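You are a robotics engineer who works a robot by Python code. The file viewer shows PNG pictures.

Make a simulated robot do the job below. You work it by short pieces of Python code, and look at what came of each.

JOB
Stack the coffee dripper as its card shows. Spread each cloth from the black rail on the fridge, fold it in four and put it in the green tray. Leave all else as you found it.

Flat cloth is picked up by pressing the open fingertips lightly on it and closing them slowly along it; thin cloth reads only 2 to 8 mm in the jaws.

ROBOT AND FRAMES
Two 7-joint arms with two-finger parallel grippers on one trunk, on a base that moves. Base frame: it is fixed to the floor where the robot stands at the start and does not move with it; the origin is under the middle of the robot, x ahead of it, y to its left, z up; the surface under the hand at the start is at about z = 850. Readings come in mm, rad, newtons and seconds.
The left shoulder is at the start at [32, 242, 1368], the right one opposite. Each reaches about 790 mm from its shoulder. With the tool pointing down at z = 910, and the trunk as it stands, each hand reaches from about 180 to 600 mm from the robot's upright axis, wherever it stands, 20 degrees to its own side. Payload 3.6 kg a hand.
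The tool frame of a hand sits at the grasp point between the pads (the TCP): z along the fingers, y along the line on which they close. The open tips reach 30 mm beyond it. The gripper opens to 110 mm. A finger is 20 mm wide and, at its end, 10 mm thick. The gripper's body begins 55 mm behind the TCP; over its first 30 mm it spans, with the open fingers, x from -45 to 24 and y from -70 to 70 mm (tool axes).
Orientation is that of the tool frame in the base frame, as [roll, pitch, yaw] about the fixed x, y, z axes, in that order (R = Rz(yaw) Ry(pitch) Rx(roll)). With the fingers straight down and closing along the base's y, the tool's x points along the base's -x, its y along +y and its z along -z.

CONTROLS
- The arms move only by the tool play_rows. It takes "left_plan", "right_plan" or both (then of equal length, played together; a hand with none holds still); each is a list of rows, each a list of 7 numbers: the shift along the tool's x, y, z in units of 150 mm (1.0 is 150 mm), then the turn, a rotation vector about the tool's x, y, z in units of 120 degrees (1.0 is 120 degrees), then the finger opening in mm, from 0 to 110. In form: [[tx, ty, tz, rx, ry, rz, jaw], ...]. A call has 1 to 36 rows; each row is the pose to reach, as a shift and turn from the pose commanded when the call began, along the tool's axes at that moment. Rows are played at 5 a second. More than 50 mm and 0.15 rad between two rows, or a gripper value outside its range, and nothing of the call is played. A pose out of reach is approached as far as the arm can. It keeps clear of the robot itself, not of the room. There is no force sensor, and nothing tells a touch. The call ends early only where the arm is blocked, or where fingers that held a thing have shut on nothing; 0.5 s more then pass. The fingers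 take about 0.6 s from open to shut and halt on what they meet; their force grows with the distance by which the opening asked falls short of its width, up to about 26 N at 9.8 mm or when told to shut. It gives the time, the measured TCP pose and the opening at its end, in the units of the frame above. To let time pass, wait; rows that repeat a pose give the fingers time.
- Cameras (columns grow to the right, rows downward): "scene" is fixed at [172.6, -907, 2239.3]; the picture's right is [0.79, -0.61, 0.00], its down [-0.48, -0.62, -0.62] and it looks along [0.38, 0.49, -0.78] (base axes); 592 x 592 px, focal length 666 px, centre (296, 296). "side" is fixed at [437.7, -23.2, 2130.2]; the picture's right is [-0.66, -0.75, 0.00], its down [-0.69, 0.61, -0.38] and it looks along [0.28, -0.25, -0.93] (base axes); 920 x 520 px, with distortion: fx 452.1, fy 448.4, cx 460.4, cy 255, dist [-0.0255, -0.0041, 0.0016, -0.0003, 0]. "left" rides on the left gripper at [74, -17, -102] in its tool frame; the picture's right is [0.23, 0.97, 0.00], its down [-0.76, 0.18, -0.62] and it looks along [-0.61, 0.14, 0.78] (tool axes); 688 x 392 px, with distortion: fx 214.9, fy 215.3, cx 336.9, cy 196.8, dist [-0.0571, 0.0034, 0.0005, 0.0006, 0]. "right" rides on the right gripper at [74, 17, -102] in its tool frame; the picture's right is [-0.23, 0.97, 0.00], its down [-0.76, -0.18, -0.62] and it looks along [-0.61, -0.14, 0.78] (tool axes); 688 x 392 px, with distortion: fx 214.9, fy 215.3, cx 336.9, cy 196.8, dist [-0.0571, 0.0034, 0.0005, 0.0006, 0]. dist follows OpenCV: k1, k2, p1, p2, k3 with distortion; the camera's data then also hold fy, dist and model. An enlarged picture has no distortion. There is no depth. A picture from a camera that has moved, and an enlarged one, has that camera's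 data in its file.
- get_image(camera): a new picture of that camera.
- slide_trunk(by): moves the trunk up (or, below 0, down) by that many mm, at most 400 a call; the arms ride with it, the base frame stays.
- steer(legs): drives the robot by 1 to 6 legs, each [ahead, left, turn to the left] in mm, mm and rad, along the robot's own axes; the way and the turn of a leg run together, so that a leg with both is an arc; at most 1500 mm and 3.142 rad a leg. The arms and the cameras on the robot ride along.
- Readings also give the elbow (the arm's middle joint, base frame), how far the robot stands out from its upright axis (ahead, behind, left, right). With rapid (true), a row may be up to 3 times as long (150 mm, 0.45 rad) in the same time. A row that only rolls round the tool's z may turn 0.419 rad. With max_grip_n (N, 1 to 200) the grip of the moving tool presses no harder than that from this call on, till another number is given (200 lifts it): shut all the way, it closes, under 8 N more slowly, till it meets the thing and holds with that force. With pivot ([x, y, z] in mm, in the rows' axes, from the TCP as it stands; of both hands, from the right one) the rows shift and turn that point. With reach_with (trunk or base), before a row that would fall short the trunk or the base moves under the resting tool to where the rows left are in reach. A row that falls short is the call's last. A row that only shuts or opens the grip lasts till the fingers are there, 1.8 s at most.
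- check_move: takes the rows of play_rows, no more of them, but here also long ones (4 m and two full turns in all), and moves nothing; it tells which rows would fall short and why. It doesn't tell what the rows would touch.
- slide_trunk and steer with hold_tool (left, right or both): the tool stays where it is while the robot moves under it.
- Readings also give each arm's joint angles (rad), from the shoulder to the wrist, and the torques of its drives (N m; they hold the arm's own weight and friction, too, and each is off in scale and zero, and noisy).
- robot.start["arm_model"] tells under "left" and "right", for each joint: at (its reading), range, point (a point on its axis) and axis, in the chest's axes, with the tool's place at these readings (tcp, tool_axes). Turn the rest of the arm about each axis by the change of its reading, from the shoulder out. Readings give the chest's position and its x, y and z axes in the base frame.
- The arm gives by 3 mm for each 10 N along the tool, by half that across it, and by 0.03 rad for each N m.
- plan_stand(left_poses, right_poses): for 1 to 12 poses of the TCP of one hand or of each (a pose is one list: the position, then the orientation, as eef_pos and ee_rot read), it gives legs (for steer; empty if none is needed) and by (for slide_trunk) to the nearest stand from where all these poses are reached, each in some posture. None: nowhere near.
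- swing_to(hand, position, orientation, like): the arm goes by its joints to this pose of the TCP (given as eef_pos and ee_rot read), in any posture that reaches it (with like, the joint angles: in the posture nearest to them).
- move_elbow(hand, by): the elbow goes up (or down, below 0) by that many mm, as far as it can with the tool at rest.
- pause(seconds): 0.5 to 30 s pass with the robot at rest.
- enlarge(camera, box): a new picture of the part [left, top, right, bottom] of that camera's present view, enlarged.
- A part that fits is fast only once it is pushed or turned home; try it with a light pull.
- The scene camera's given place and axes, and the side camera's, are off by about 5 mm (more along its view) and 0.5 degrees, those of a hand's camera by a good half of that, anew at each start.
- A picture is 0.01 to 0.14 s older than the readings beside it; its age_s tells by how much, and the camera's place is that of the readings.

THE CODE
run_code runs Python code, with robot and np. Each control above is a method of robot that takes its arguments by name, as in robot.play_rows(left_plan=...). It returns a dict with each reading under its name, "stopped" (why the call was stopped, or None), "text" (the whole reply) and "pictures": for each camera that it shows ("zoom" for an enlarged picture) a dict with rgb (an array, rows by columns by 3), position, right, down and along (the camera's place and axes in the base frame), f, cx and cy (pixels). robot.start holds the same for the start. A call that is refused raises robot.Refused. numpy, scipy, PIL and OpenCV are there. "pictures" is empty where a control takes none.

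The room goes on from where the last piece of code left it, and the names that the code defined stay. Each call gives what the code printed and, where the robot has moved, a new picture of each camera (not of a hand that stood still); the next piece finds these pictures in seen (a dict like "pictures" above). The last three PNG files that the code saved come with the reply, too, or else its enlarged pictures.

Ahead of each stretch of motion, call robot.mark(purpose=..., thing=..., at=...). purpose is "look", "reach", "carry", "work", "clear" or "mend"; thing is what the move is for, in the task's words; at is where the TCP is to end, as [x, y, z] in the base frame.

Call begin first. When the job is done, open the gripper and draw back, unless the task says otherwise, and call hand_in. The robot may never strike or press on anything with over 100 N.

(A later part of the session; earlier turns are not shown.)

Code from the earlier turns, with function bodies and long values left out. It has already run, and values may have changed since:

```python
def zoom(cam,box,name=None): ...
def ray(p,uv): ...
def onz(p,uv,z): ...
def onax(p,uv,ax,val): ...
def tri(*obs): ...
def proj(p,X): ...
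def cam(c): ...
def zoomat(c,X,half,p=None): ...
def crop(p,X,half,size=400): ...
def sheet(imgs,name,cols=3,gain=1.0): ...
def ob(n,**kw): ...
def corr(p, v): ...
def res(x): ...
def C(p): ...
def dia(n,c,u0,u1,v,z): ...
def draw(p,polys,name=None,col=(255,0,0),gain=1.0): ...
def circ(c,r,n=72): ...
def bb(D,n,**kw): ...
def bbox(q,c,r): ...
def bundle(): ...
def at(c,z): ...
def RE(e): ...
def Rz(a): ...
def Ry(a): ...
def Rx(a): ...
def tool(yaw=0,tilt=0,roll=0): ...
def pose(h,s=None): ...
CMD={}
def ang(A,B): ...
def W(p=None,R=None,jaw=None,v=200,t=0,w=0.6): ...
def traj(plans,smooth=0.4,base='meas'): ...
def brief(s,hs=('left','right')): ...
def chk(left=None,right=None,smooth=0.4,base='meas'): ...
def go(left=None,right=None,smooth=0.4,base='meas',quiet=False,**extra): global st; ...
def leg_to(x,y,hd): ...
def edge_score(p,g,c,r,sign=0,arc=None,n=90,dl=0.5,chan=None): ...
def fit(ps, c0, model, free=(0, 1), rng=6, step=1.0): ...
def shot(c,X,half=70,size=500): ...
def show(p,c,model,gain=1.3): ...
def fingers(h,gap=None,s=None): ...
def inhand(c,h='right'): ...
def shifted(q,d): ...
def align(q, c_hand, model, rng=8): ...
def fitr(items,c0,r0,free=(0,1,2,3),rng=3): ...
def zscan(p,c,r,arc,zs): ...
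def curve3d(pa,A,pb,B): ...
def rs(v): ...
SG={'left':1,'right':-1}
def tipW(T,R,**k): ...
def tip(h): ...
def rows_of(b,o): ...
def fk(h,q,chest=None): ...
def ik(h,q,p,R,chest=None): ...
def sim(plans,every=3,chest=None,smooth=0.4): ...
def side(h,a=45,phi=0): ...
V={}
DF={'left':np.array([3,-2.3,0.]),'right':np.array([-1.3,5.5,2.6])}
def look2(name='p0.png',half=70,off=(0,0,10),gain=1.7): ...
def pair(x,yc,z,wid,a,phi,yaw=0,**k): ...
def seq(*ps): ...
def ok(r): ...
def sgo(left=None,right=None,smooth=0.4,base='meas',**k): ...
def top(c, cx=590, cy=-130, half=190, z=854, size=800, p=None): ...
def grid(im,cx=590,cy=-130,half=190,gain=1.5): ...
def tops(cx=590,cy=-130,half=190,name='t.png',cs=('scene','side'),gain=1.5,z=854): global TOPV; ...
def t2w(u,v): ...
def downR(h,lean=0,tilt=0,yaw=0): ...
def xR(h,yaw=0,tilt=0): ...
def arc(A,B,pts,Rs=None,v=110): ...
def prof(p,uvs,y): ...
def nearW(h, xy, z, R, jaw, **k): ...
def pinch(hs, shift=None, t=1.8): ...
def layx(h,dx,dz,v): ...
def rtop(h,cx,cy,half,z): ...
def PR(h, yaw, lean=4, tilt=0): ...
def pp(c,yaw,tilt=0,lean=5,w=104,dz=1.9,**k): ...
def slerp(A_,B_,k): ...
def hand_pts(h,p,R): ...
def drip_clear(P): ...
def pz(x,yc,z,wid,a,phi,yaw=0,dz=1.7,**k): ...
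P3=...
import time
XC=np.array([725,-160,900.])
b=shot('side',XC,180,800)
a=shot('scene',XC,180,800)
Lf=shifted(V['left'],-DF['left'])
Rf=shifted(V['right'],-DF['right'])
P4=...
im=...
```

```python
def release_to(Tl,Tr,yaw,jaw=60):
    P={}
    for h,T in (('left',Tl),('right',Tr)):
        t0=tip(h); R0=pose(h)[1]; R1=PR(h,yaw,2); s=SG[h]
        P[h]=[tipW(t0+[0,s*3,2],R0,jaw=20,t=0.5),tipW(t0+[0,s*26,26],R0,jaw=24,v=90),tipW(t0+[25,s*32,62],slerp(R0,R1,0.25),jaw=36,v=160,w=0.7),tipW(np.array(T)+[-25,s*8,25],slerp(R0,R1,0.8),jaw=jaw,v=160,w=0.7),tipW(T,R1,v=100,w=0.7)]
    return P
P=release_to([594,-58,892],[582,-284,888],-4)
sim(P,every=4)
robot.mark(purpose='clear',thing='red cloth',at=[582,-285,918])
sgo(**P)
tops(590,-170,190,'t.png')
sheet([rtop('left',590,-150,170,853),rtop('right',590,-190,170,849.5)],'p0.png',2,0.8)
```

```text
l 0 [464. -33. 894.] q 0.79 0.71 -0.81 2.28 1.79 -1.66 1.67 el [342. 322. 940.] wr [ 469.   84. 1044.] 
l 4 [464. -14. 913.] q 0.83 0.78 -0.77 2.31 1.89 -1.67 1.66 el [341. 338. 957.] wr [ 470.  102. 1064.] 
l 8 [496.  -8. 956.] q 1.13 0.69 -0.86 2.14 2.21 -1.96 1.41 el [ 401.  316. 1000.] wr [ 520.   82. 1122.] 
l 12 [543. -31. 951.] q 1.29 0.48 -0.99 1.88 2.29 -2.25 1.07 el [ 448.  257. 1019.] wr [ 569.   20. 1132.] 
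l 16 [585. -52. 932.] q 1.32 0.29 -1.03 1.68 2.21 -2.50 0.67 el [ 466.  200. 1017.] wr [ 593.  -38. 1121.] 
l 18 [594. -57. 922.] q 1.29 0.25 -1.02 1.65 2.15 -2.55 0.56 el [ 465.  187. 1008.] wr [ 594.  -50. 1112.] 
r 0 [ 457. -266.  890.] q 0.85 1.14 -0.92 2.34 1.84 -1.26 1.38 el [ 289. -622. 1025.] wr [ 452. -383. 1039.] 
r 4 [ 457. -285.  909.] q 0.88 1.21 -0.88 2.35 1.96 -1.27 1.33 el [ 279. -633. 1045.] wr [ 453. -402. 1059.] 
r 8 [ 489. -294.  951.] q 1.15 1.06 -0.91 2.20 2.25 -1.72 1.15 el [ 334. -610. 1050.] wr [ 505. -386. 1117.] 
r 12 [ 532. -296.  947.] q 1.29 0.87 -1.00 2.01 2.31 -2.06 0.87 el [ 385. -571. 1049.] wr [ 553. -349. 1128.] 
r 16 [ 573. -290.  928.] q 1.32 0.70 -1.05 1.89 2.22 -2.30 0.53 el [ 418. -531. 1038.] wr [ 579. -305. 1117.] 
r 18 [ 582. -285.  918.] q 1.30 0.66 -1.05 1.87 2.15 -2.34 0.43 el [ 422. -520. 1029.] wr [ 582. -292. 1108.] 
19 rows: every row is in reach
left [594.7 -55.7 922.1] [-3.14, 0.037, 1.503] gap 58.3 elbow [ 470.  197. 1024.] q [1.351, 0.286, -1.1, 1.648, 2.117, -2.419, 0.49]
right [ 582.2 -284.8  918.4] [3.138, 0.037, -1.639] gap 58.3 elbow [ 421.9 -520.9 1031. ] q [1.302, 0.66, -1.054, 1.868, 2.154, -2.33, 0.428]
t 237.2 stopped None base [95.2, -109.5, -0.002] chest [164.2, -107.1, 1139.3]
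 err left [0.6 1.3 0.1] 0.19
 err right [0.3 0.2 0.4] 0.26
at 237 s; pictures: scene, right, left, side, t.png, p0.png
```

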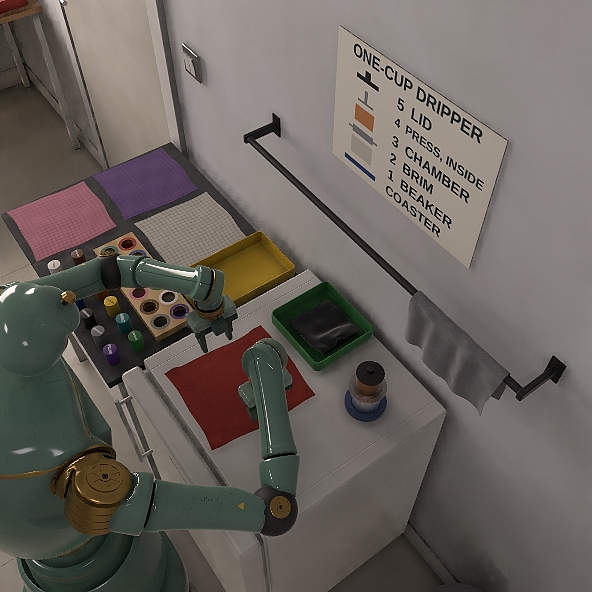

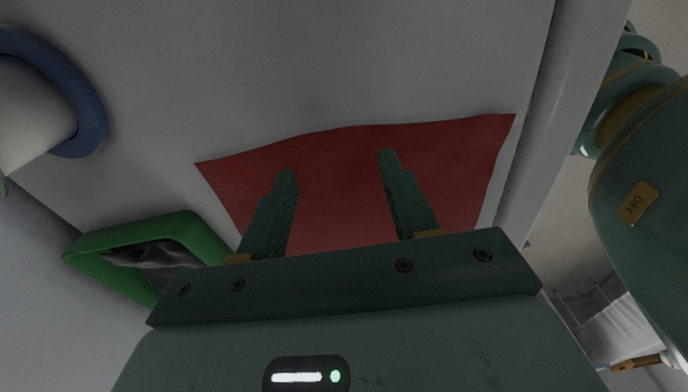

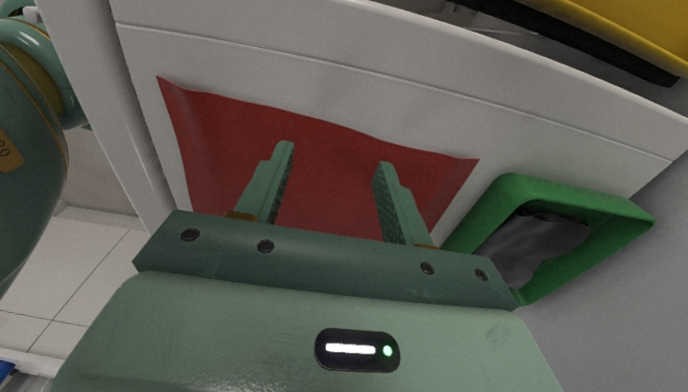

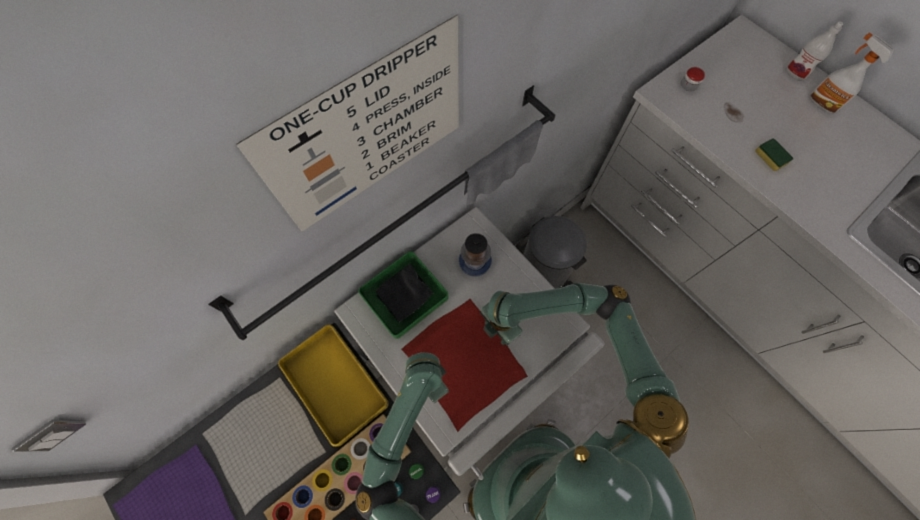

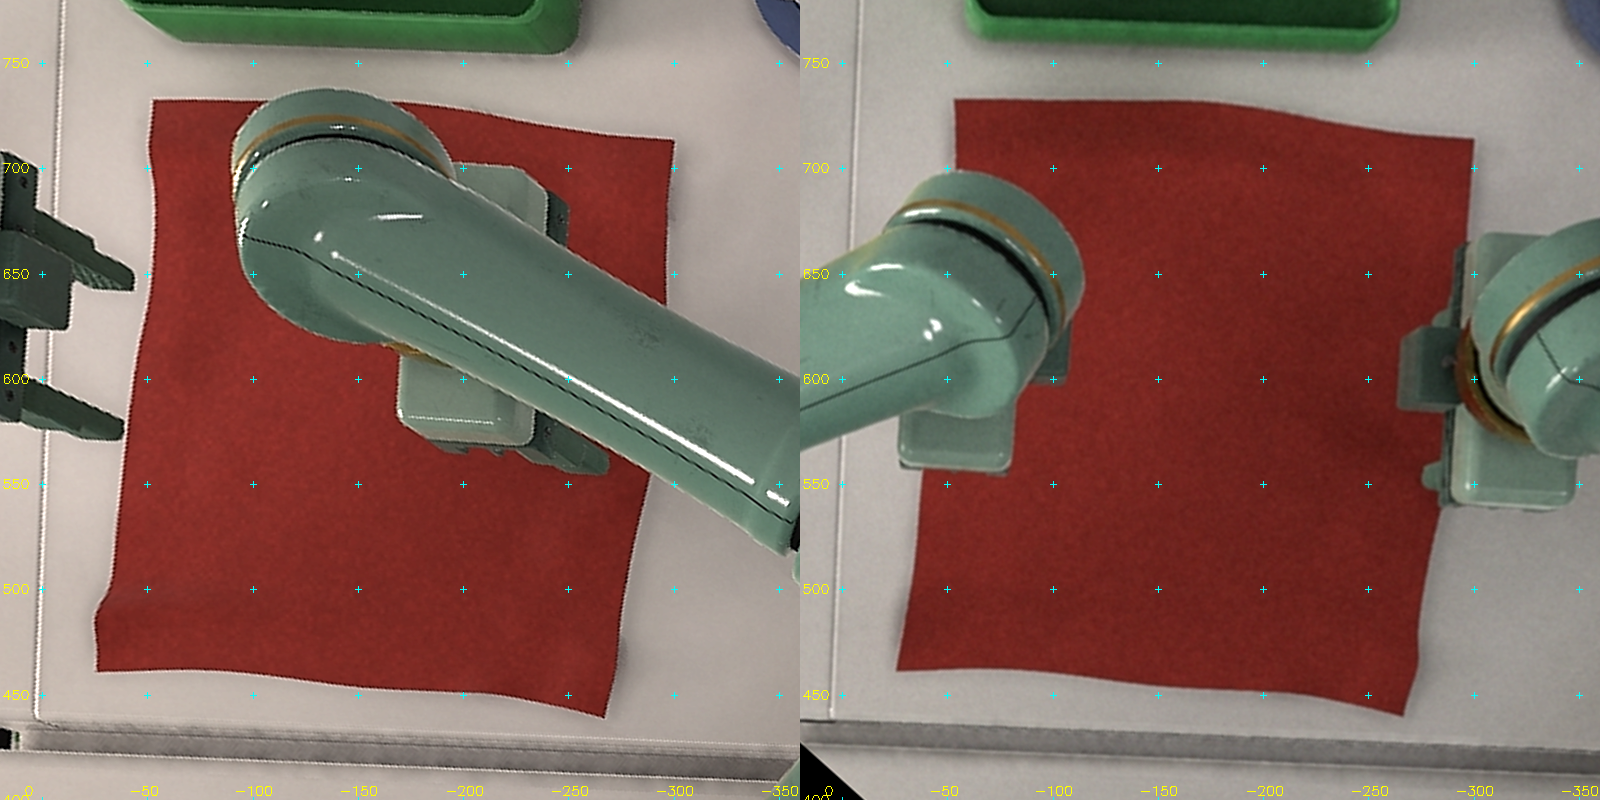

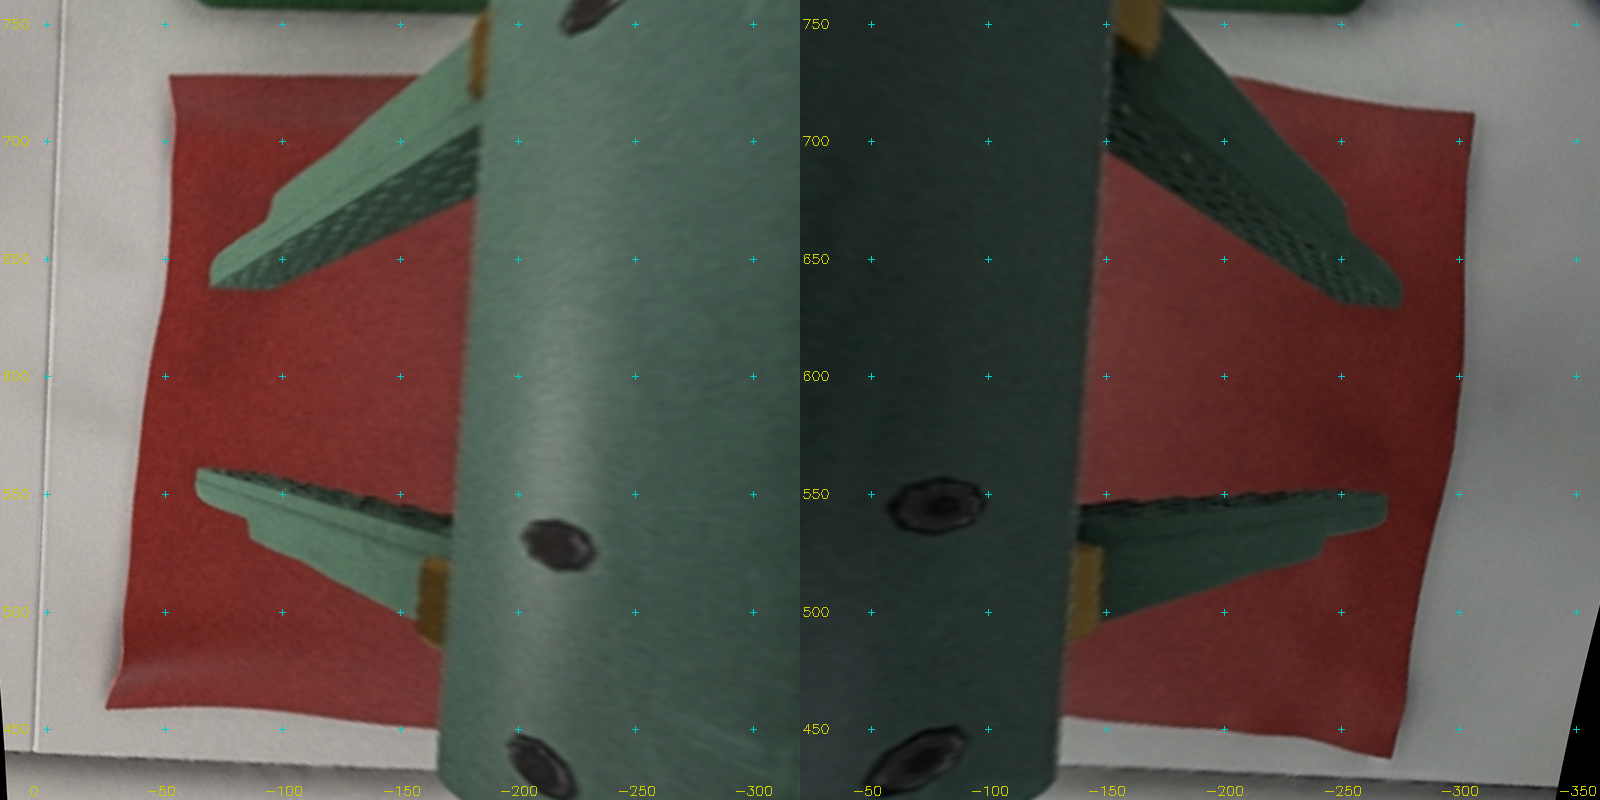

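```python
YF=-4.5
RL=PR('left',YF,2); RR=PR('right',YF,2)
TL=np.array([591.8,-58,850.9]); TR=np.array([576,-284,847.4])
robot.mark(purpose='reach',thing='red cloth',at=[576,-285,878])
go(left=[tipW(TL+[0,0,9],RL,jaw=62,v=90),tipW(TL,RL,v=30)],right=[tipW(TR+[0,0,9],RR,jaw=62,v=90),tipW(TR,RR,v=30)],smooth=0.2)
e={h:(pose(h)[0]-CMD[h][0])[2] for h in SG}; print(e)
if all(1.3<e[h]<4.5 for h in SG):
    robot.mark(purpose='work',thing='red cloth',at=[576,-282,878])
    pinch(['left','right'],{h:np.array([0.2,2.9,0.2]) for h in SG},t=2.0)
look2(half=110,off=(0,0,5),gain=1.6)
```

```text
left [591.3 -57.4 884. ] [3.138, 0.042, 1.494] gap 61.2 elbow [456.9 194.1 993. ] q [1.241, 0.274, -1.077, 1.644, 1.972, -2.374, 0.408]
right [ 575.8 -284.4  878.8] [-3.138, 0.03, -1.648] gap 61.2 elbow [ 408.9 -516.9  999.9] q [1.173, 0.646, -1.018, 1.878, 2.014, -2.3, 0.387]
t 238.4 stopped None base [95.3, -109.4, -0.002] chest [163.6, -107.0, 1138.9]
 err left [-0.6 -0.4  3.1] 0.47
 err right [-0.1  0.6  1.4] 0.36
{'left': np.float64(3.1182751894268677), 'right': np.float64(1.4182751894268222)}
left [591.2 -55.  884. ] [3.135, 0.037, 1.493] gap 3.6 elbow [457.  197.2 994.9] q [1.246, 0.284, -1.084, 1.653, 1.972, -2.37, 0.407]
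right [ 575.7 -282.2  879. ] [-3.137, 0.031, -1.648] gap 2.9 elbow [ 410. -516. 1000.] q [1.175, 0.642, -1.021, 1.876, 2.012, -2.297, 0.391]
t 266.4 stopped None base [95.2, -109.4, -0.002] chest [163.7, -107.2, 1138.7]
 err left [-0.9 -0.9  2.9] 0.4
 err right [-0.4 -0.1  1.4] 0.35
at 266 s; pictures: scene, right, left, side, p0.png
```

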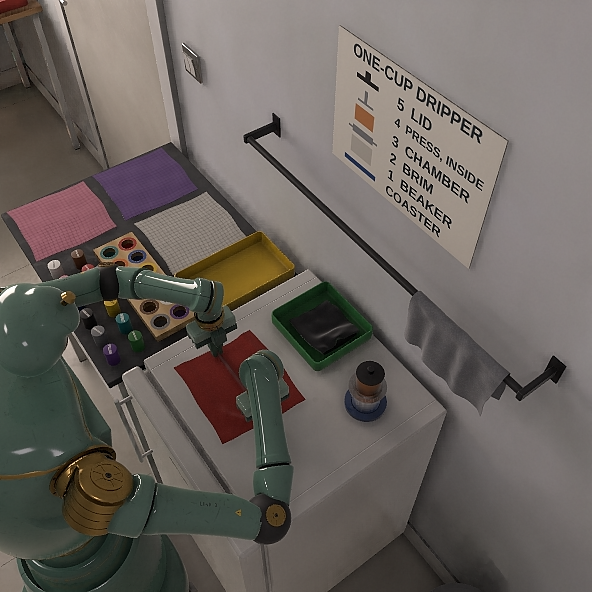

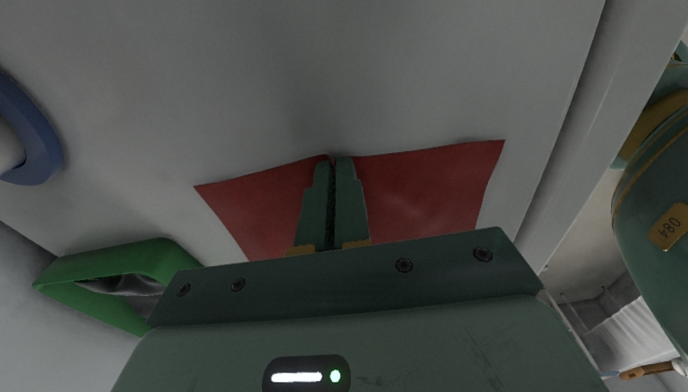

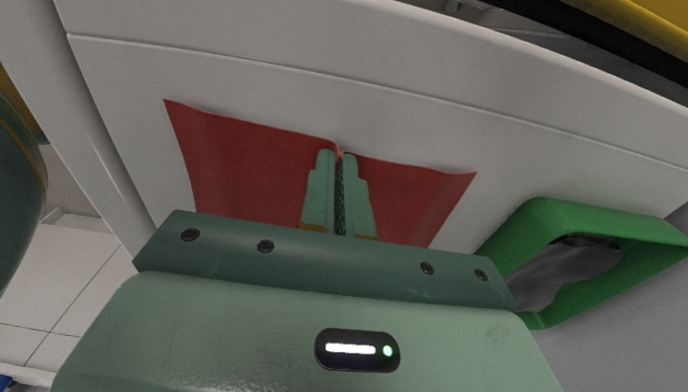

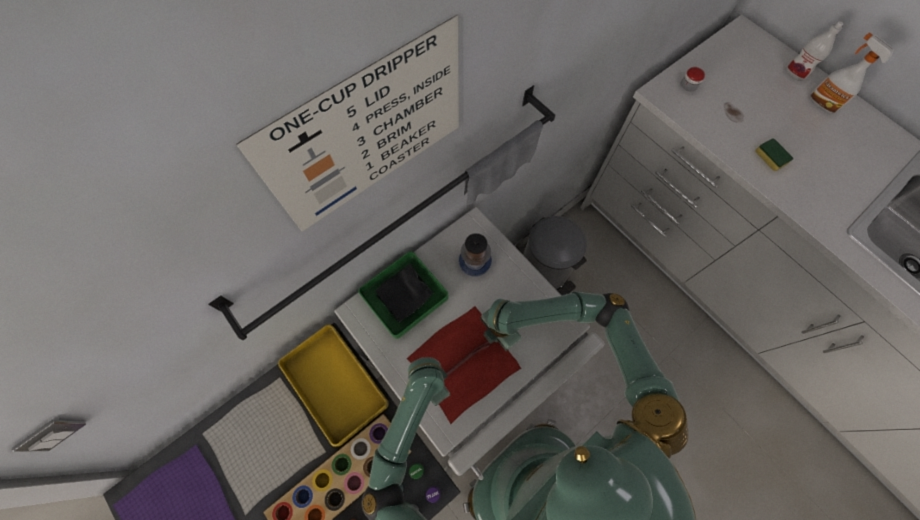

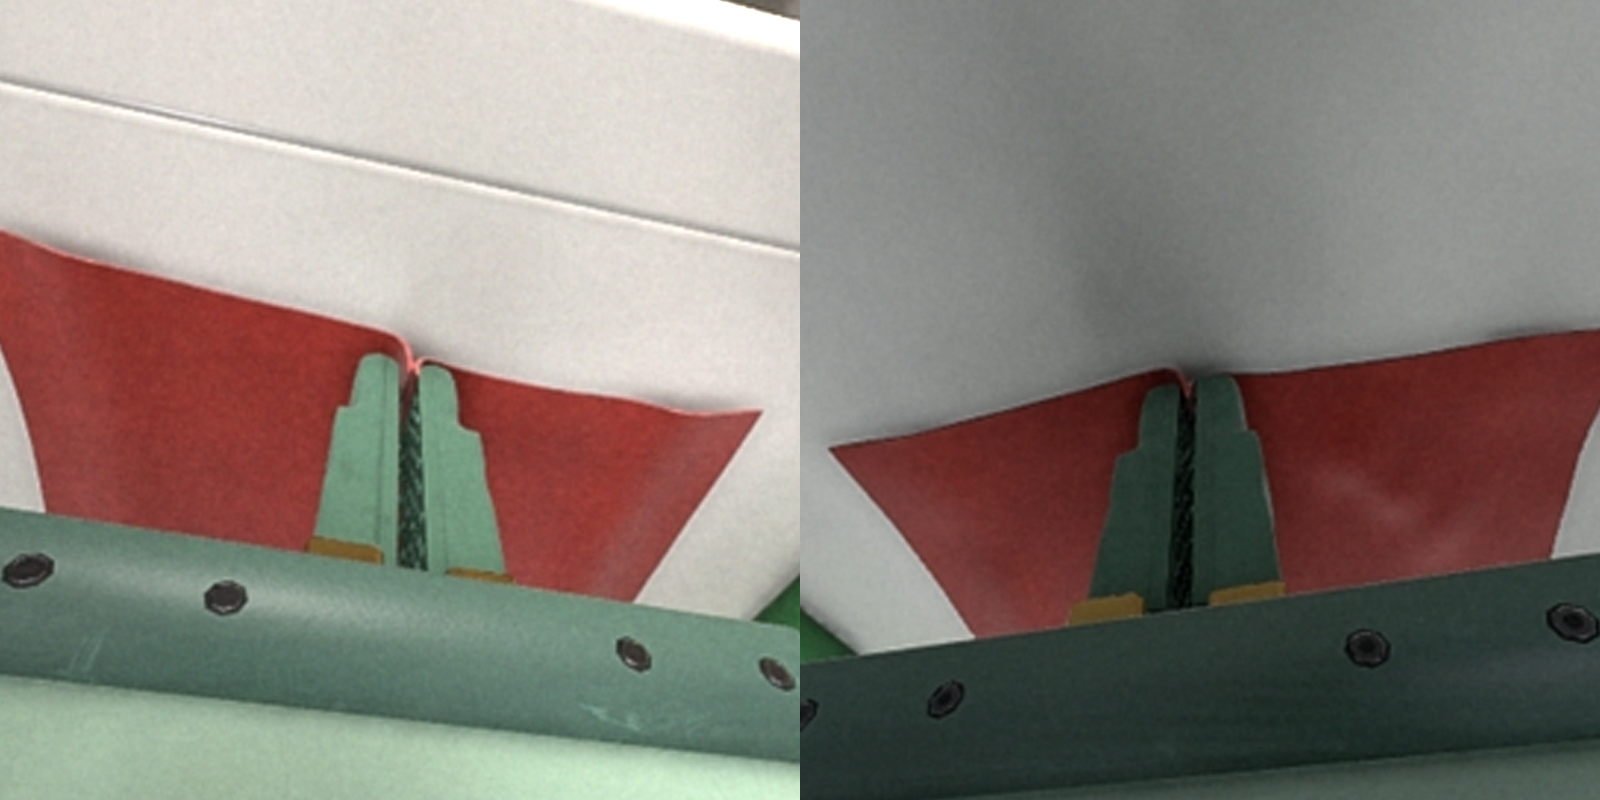

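```python
c0=(tip('left')+tip('right'))/2; d=tip('left')-tip('right'); W1=np.linalg.norm(d[:2]); print(c0,W1,np.degrees(np.arctan2(d[1],d[0]))-90)
P=seq(pp([c0[0],c0[1],900],-4,0,2,W1,2.4,v=110),pp([c0[0]+6,c0[1]+3,960],-4,8,2,W1,2.4,v=150),pp([630,-152,980],-3,32,3,W1,2.2,v=150),pp([692,-142,974],-2,55,3,W1,2,v=130))
PL=seq(pp([682,-142,958],-2,56,3,W1,2,v=60),pp([645,-142,946],-2,55,3,W1,2,v=110),pp([595,-142,912],-2,50,3,W1,2,v=120),pp([548,-142,876],-2,42,3,W1,2,v=90))
sim({h:P[h]+PL[h] for h in SG},every=4)
robot.mark(purpose='work',thing='red cloth',at=[664,-256,990])
sgo(**P)
time.sleep(1.0)
XC=np.array([692,-142,915.])
b=shot('side',XC,160,800); a=shot('scene',XC,160,800)
look2(half=110,off=(5,0,-40),gain=1.5)
sheet([a['rgb'],b['rgb']],'p1.png',2,1.4)
```

```text
[ 583.6 -168.7  851.5] 225.68797318006207 -3.9131346135028764
l 0 [591. -55. 890.] q 1.26 0.29 -1.09 1.65 1.99 -2.38 0.42 el [459. 197. 999.] wr [ 591.  -48. 1080.] 
l 4 [594. -52. 981.] q 1.49 0.33 -1.12 1.76 2.17 -2.42 0.57 el [ 479.  211. 1064.] wr [ 570.  -43. 1169.] 
l 8 [ 625.  -36. 1005.] q 1.32 0.37 -0.97 2.01 1.64 -2.40 0.46 el [ 461.  224. 1021.] wr [ 520.  -21. 1163.] 
l 12 [665. -27. 984.] q 1.12 0.42 -0.99 2.06 0.87 -1.96 0.12 el [429. 238. 970.] wr [ 509.  -11. 1092.] 
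l 16 [594. -27. 945.] q 0.96 0.44 -1.03 2.26 0.89 -2.17 0.28 el [398. 243. 934.] wr [ 446.  -12. 1062.] 
l 20 [536. -27. 903.] q 0.81 0.42 -1.03 2.36 1.03 -2.38 0.42 el [366. 237. 902.] wr [ 408.  -13. 1043.] 
l 21 [532. -27. 900.] q 0.80 0.41 -1.03 2.36 1.04 -2.39 0.43 el [364. 237. 900.] wr [ 405.  -13. 1041.] 
r 0 [ 576. -282.  885.] q 1.19 0.64 -1.03 1.88 2.03 -2.30 0.40 el [ 412. -517. 1005.] wr [ 575. -288. 1075.] 
r 4 [ 579. -279.  976.] q 1.43 0.68 -1.06 1.98 2.21 -2.37 0.55 el [ 430. -526. 1065.] wr [ 553. -284. 1165.] 
r 8 [ 614. -265. 1001.] q 1.28 0.62 -0.92 2.15 1.68 -2.34 0.46 el [ 425. -513. 1026.] wr [ 508. -269. 1159.] 
r 12 [ 657. -256.  980.] q 1.05 0.59 -0.91 2.16 0.89 -1.94 0.10 el [ 398. -503.  969.] wr [ 501. -260. 1088.] 
r 16 [ 587. -256.  941.] q 0.89 0.63 -0.95 2.37 0.90 -2.10 0.27 el [ 364. -515.  942.] wr [ 437. -260. 1059.] 
r 20 [ 528. -256.  899.] q 0.76 0.65 -0.96 2.47 1.02 -2.25 0.40 el [ 336. -518.  921.] wr [ 399. -261. 1039.] 
r 21 [ 524. -256.  896.] q 0.75 0.65 -0.96 2.48 1.03 -2.26 0.41 el [ 334. -518.  920.] wr [ 397. -261. 1037.] 
14 rows: every row is in reach
left [672.4 -26.4 990.8] [2.187, 0.028, 1.492] gap 3.6 elbow [435.1 237.9 980. ] q [1.155, 0.419, -0.995, 2.035, 0.913, -1.967, 0.115]
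right [ 663.5 -255.2  987.4] [-2.18, 0.03, -1.566] gap 2.6 elbow [ 405. -502.  977.] q [1.08, 0.585, -0.916, 2.143, 0.925, -1.946, 0.11]
t 269.8 stopped None base [95.2, -109.4, -0.002] chest [164.1, -106.9, 1139.0]
 err left [ 0.9  0.4 -2.4] 0.37
 err right [ 0.   0.3 -1.8] 0.19
at 270 s; pictures: scene, right, left, side, p0.png, p1.png
```

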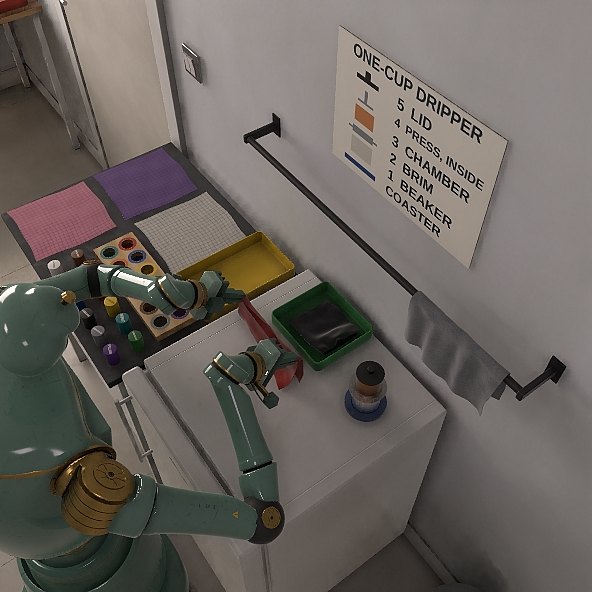

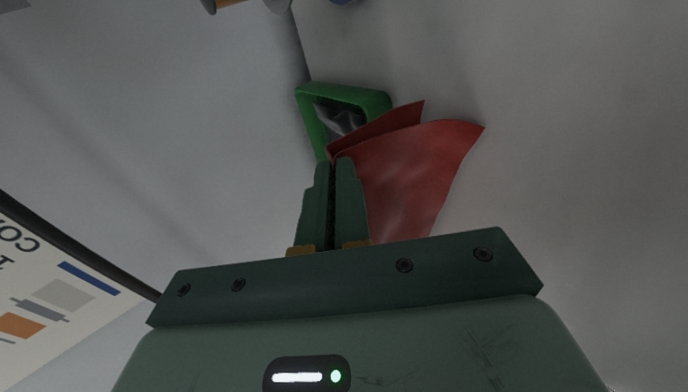

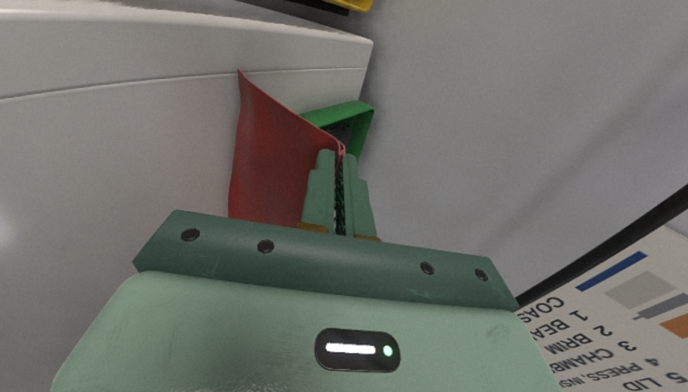

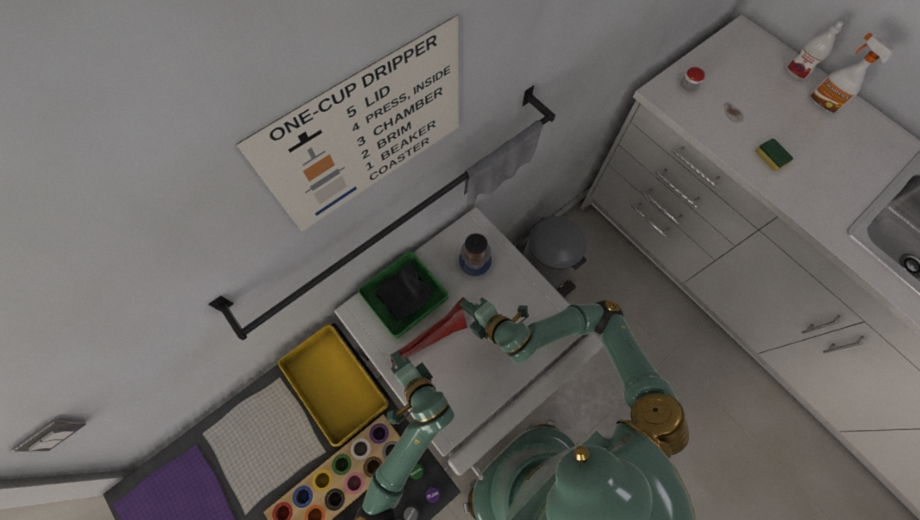

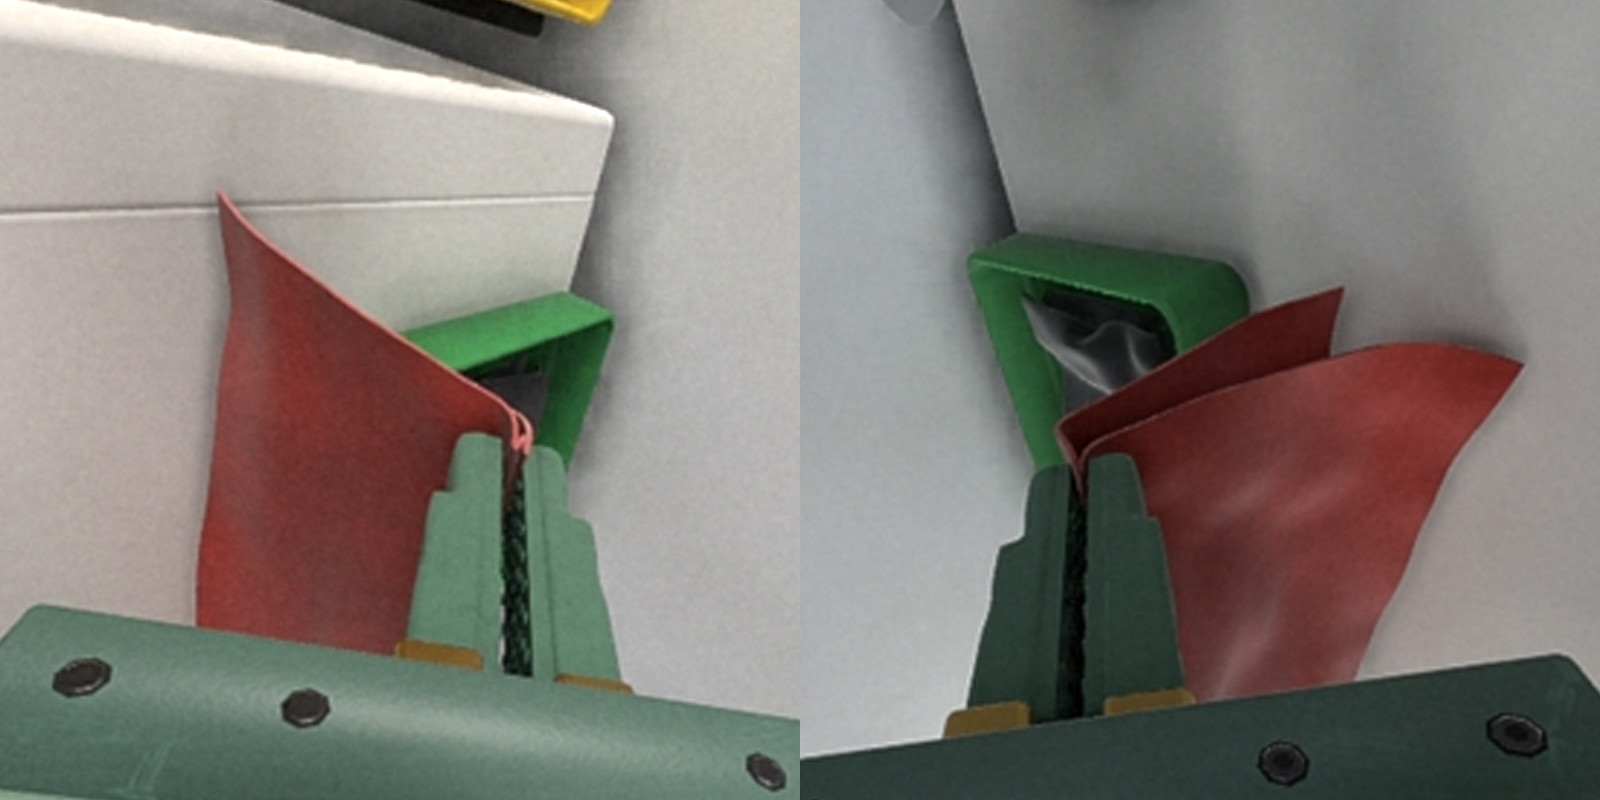

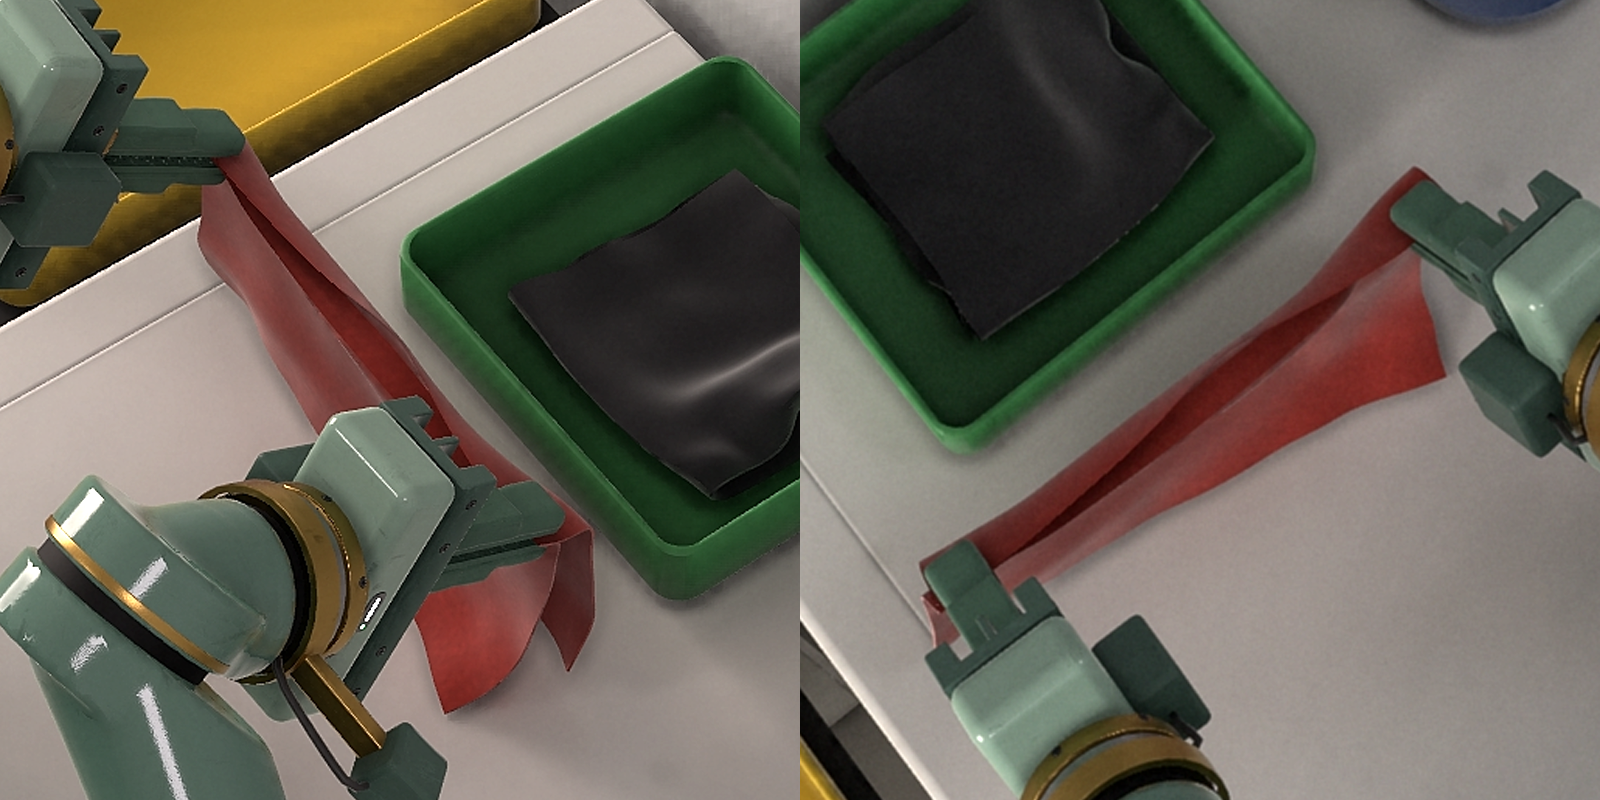

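```python
Lf=shifted(V['left'],-DF['left']); Rf=shifted(V['right'],-DF['right'])
print('near R',tri((a,(446,713)),(b,(645,377)),(Rf,(723,364))))
print('far R',tri((a,(570,670)),(Rf,(543,288))))
print('L',tri((b,(135,648)),(Lf,(221,193))), onax(Lf,(221,193),1,-18))
print('hem'); curve3d(b,[(560,405),(480,448),(400,493),(320,533),(240,572)],Rf,[(723,364),(690,410),(650,468),(615,545),(580,620),(555,680)])
print(onz(b,(560,405),854),onz(b,(400,493),854),onz(b,(240,572),854))
print(tip('left'),tip('right'))
```

```text
near R (array([ 653.8, -235. ,  848.9]), array([2. , 0.7, 2.2]))
far R (array([ 699.3, -258. ,  865.8]), array([1.6, 1.6]))
L (array([709.3,  -2.7, 857.4]), array([0.9, 0.9])) [742.7 -18.  809.1]
hem
(560, 405) [689.9 410.2] [ 673.  -203.9  820.8] 1.52
(480, 448) [636.9 496.8] [ 682.2 -165.6  827.8] 0.0
(400, 493) [604.7 567.1] [ 689.4 -127.2  832.9] 0.02
(320, 533) [587.7 603.4] [700.6 -91.4 825.6] 0.0
(240, 572) [577.2 626.8] [713.  -56.  813.8] 0.01
[ 668.5 -199.9  854. ] [ 685.4 -125.5  854. ] [704.7 -55.  854. ]
[696.8 -28.8 973.5] [ 688.1 -254.6  970.2]
at 270 s; pictures: none, as the robot has not moved
```

```python
def strokeA(yc,W_,xe=555,te=38):
    return seq(pp([712,yc,1012],-2,52,3,W_,2,v=130),pp([790,yc,1016],-1,52,3,W_,2,v=140),pp([794,yc,995],-1,53,3,W_,2,v=70),pp([755,yc,980],-1,52,3,W_,2,v=110),pp([712,yc,955],-1,50,3,W_,2,v=130),
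               pp([635,yc,905],-2,44,3,W_,2,v=140),pp([xe,yc,876],-2,te,3,W_,2,v=120))
PL=strokeA(-140,W1)
sim(PL,every=4); print(drip_clear(PL))
```

```text
l 0 [675. -26. 997.] q 1.17 0.41 -0.98 2.02 0.94 -1.98 0.11 el [438. 237. 983.] wr [ 522.  -11. 1108.] 
l 4 [ 748.  -25. 1035.] q 1.33 0.32 -0.93 1.70 1.00 -1.84 -0.08 el [ 466.  211. 1023.] wr [ 599.  -12. 1152.] 
l 8 [ 738.  -25. 1002.] q 1.26 0.35 -0.96 1.74 0.92 -1.80 -0.06 el [ 456.  217. 1003.] wr [ 589.  -13. 1118.] 
l 12 [651. -25. 950.] q 1.08 0.41 -0.99 2.04 1.01 -2.04 0.16 el [424. 237. 961.] wr [ 513.  -11. 1080.] 
l 16 [563. -25. 909.] q 0.92 0.44 -1.03 2.27 1.15 -2.31 0.42 el [391. 244. 927.] wr [ 442.  -11. 1055.] 
l 18 [541. -25. 902.] q 0.89 0.44 -1.04 2.32 1.20 -2.40 0.50 el [383. 243. 919.] wr [ 424.  -11. 1051.] 
r 0 [ 667. -255.  993.] q 1.10 0.58 -0.91 2.13 0.95 -1.96 0.11 el [ 408. -500.  980.] wr [ 512. -259. 1103.] 
r 4 [ 743. -254. 1031.] q 1.27 0.47 -0.86 1.79 1.03 -1.83 -0.12 el [ 445. -470. 1015.] wr [ 594. -260. 1148.] 
r 8 [ 734. -254.  998.] q 1.20 0.49 -0.89 1.83 0.95 -1.77 -0.12 el [ 432. -477.  997.] wr [ 585. -261. 1114.] 
r 12 [ 645. -254.  946.] q 1.02 0.58 -0.91 2.13 1.02 -1.99 0.13 el [ 394. -502.  963.] wr [ 507. -260. 1076.] 
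r 16 [ 555. -254.  905.] q 0.86 0.64 -0.95 2.38 1.14 -2.22 0.39 el [ 359. -515.  938.] wr [ 433. -259. 1051.] 
r 18 [ 533. -254.  898.] q 0.83 0.65 -0.97 2.43 1.18 -2.28 0.45 el [ 351. -518.  933.] wr [ 416. -260. 1047.] 
{'left': 303, 'right': 89}
at 270 s; pictures: none, as the robot has not moved
```

```python
robot.mark(purpose='work',thing='red cloth',at=[533,-254,898])
st=robot.move_elbow(hand='left',by=80); CMD.clear(); brief(st,['left'])
sim({'left':PL['left']},every=6)
sgo(**PL)
tops(600,-140,160,'t.png')
look2(half=110,off=(35,0,-15),gain=1.5)
```

```text
left [672.  -25.7 990.1] [2.185, 0.026, 1.494] gap 3.6 elbow [ 455.   267.1 1052. ] q [1.436, 0.531, -1.325, 2.033, 0.995, -1.826, 0.326]
t 271.5 stopped None base [95.2, -109.4, -0.002] chest [163.9, -106.9, 1139.5]
l 0 [675. -26. 996.] q 1.45 0.53 -1.31 2.02 1.02 -1.82 0.31 el [ 456.  267. 1055.] wr [ 521.  -11. 1107.] 
l 6 [ 768.  -25. 1020.] q 1.54 0.41 -1.26 1.61 1.03 -1.58 0.01 el [ 475.  233. 1077.] wr [ 618.  -13. 1135.] 
l 12 [651. -25. 950.] q 1.38 0.53 -1.33 2.04 1.09 -1.86 0.35 el [ 449.  268. 1036.] wr [ 513.  -11. 1080.] 
l 18 [541. -25. 902.] q 1.28 0.56 -1.42 2.32 1.25 -2.13 0.69 el [ 433.  275. 1008.] wr [ 424.  -11. 1051.] 
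19 rows: every row is in reach
left [540.8 -25.6 902.2] [2.477, 0.042, 1.501] gap 3.6 elbow [ 432.7  275.1 1006.1] q [1.272, 0.557, -1.414, 2.325, 1.253, -2.145, 0.691]
right [ 532.7 -253.9  898. ] [-2.477, 0.045, -1.572] gap 2.6 elbow [ 351.9 -519.2  933.8] q [0.834, 0.651, -0.974, 2.435, 1.178, -2.278, 0.459]
t 276.3 stopped None base [95.3, -109.4, -0.002] chest [164.3, -107.0, 1138.6]
 err left [ 0.2 -0.6  0.6] 0.16
 err right [ 0.1 -0.2  0.4] 0.23
at 276 s; pictures: scene, right, left, side, t.png, p0.png
```

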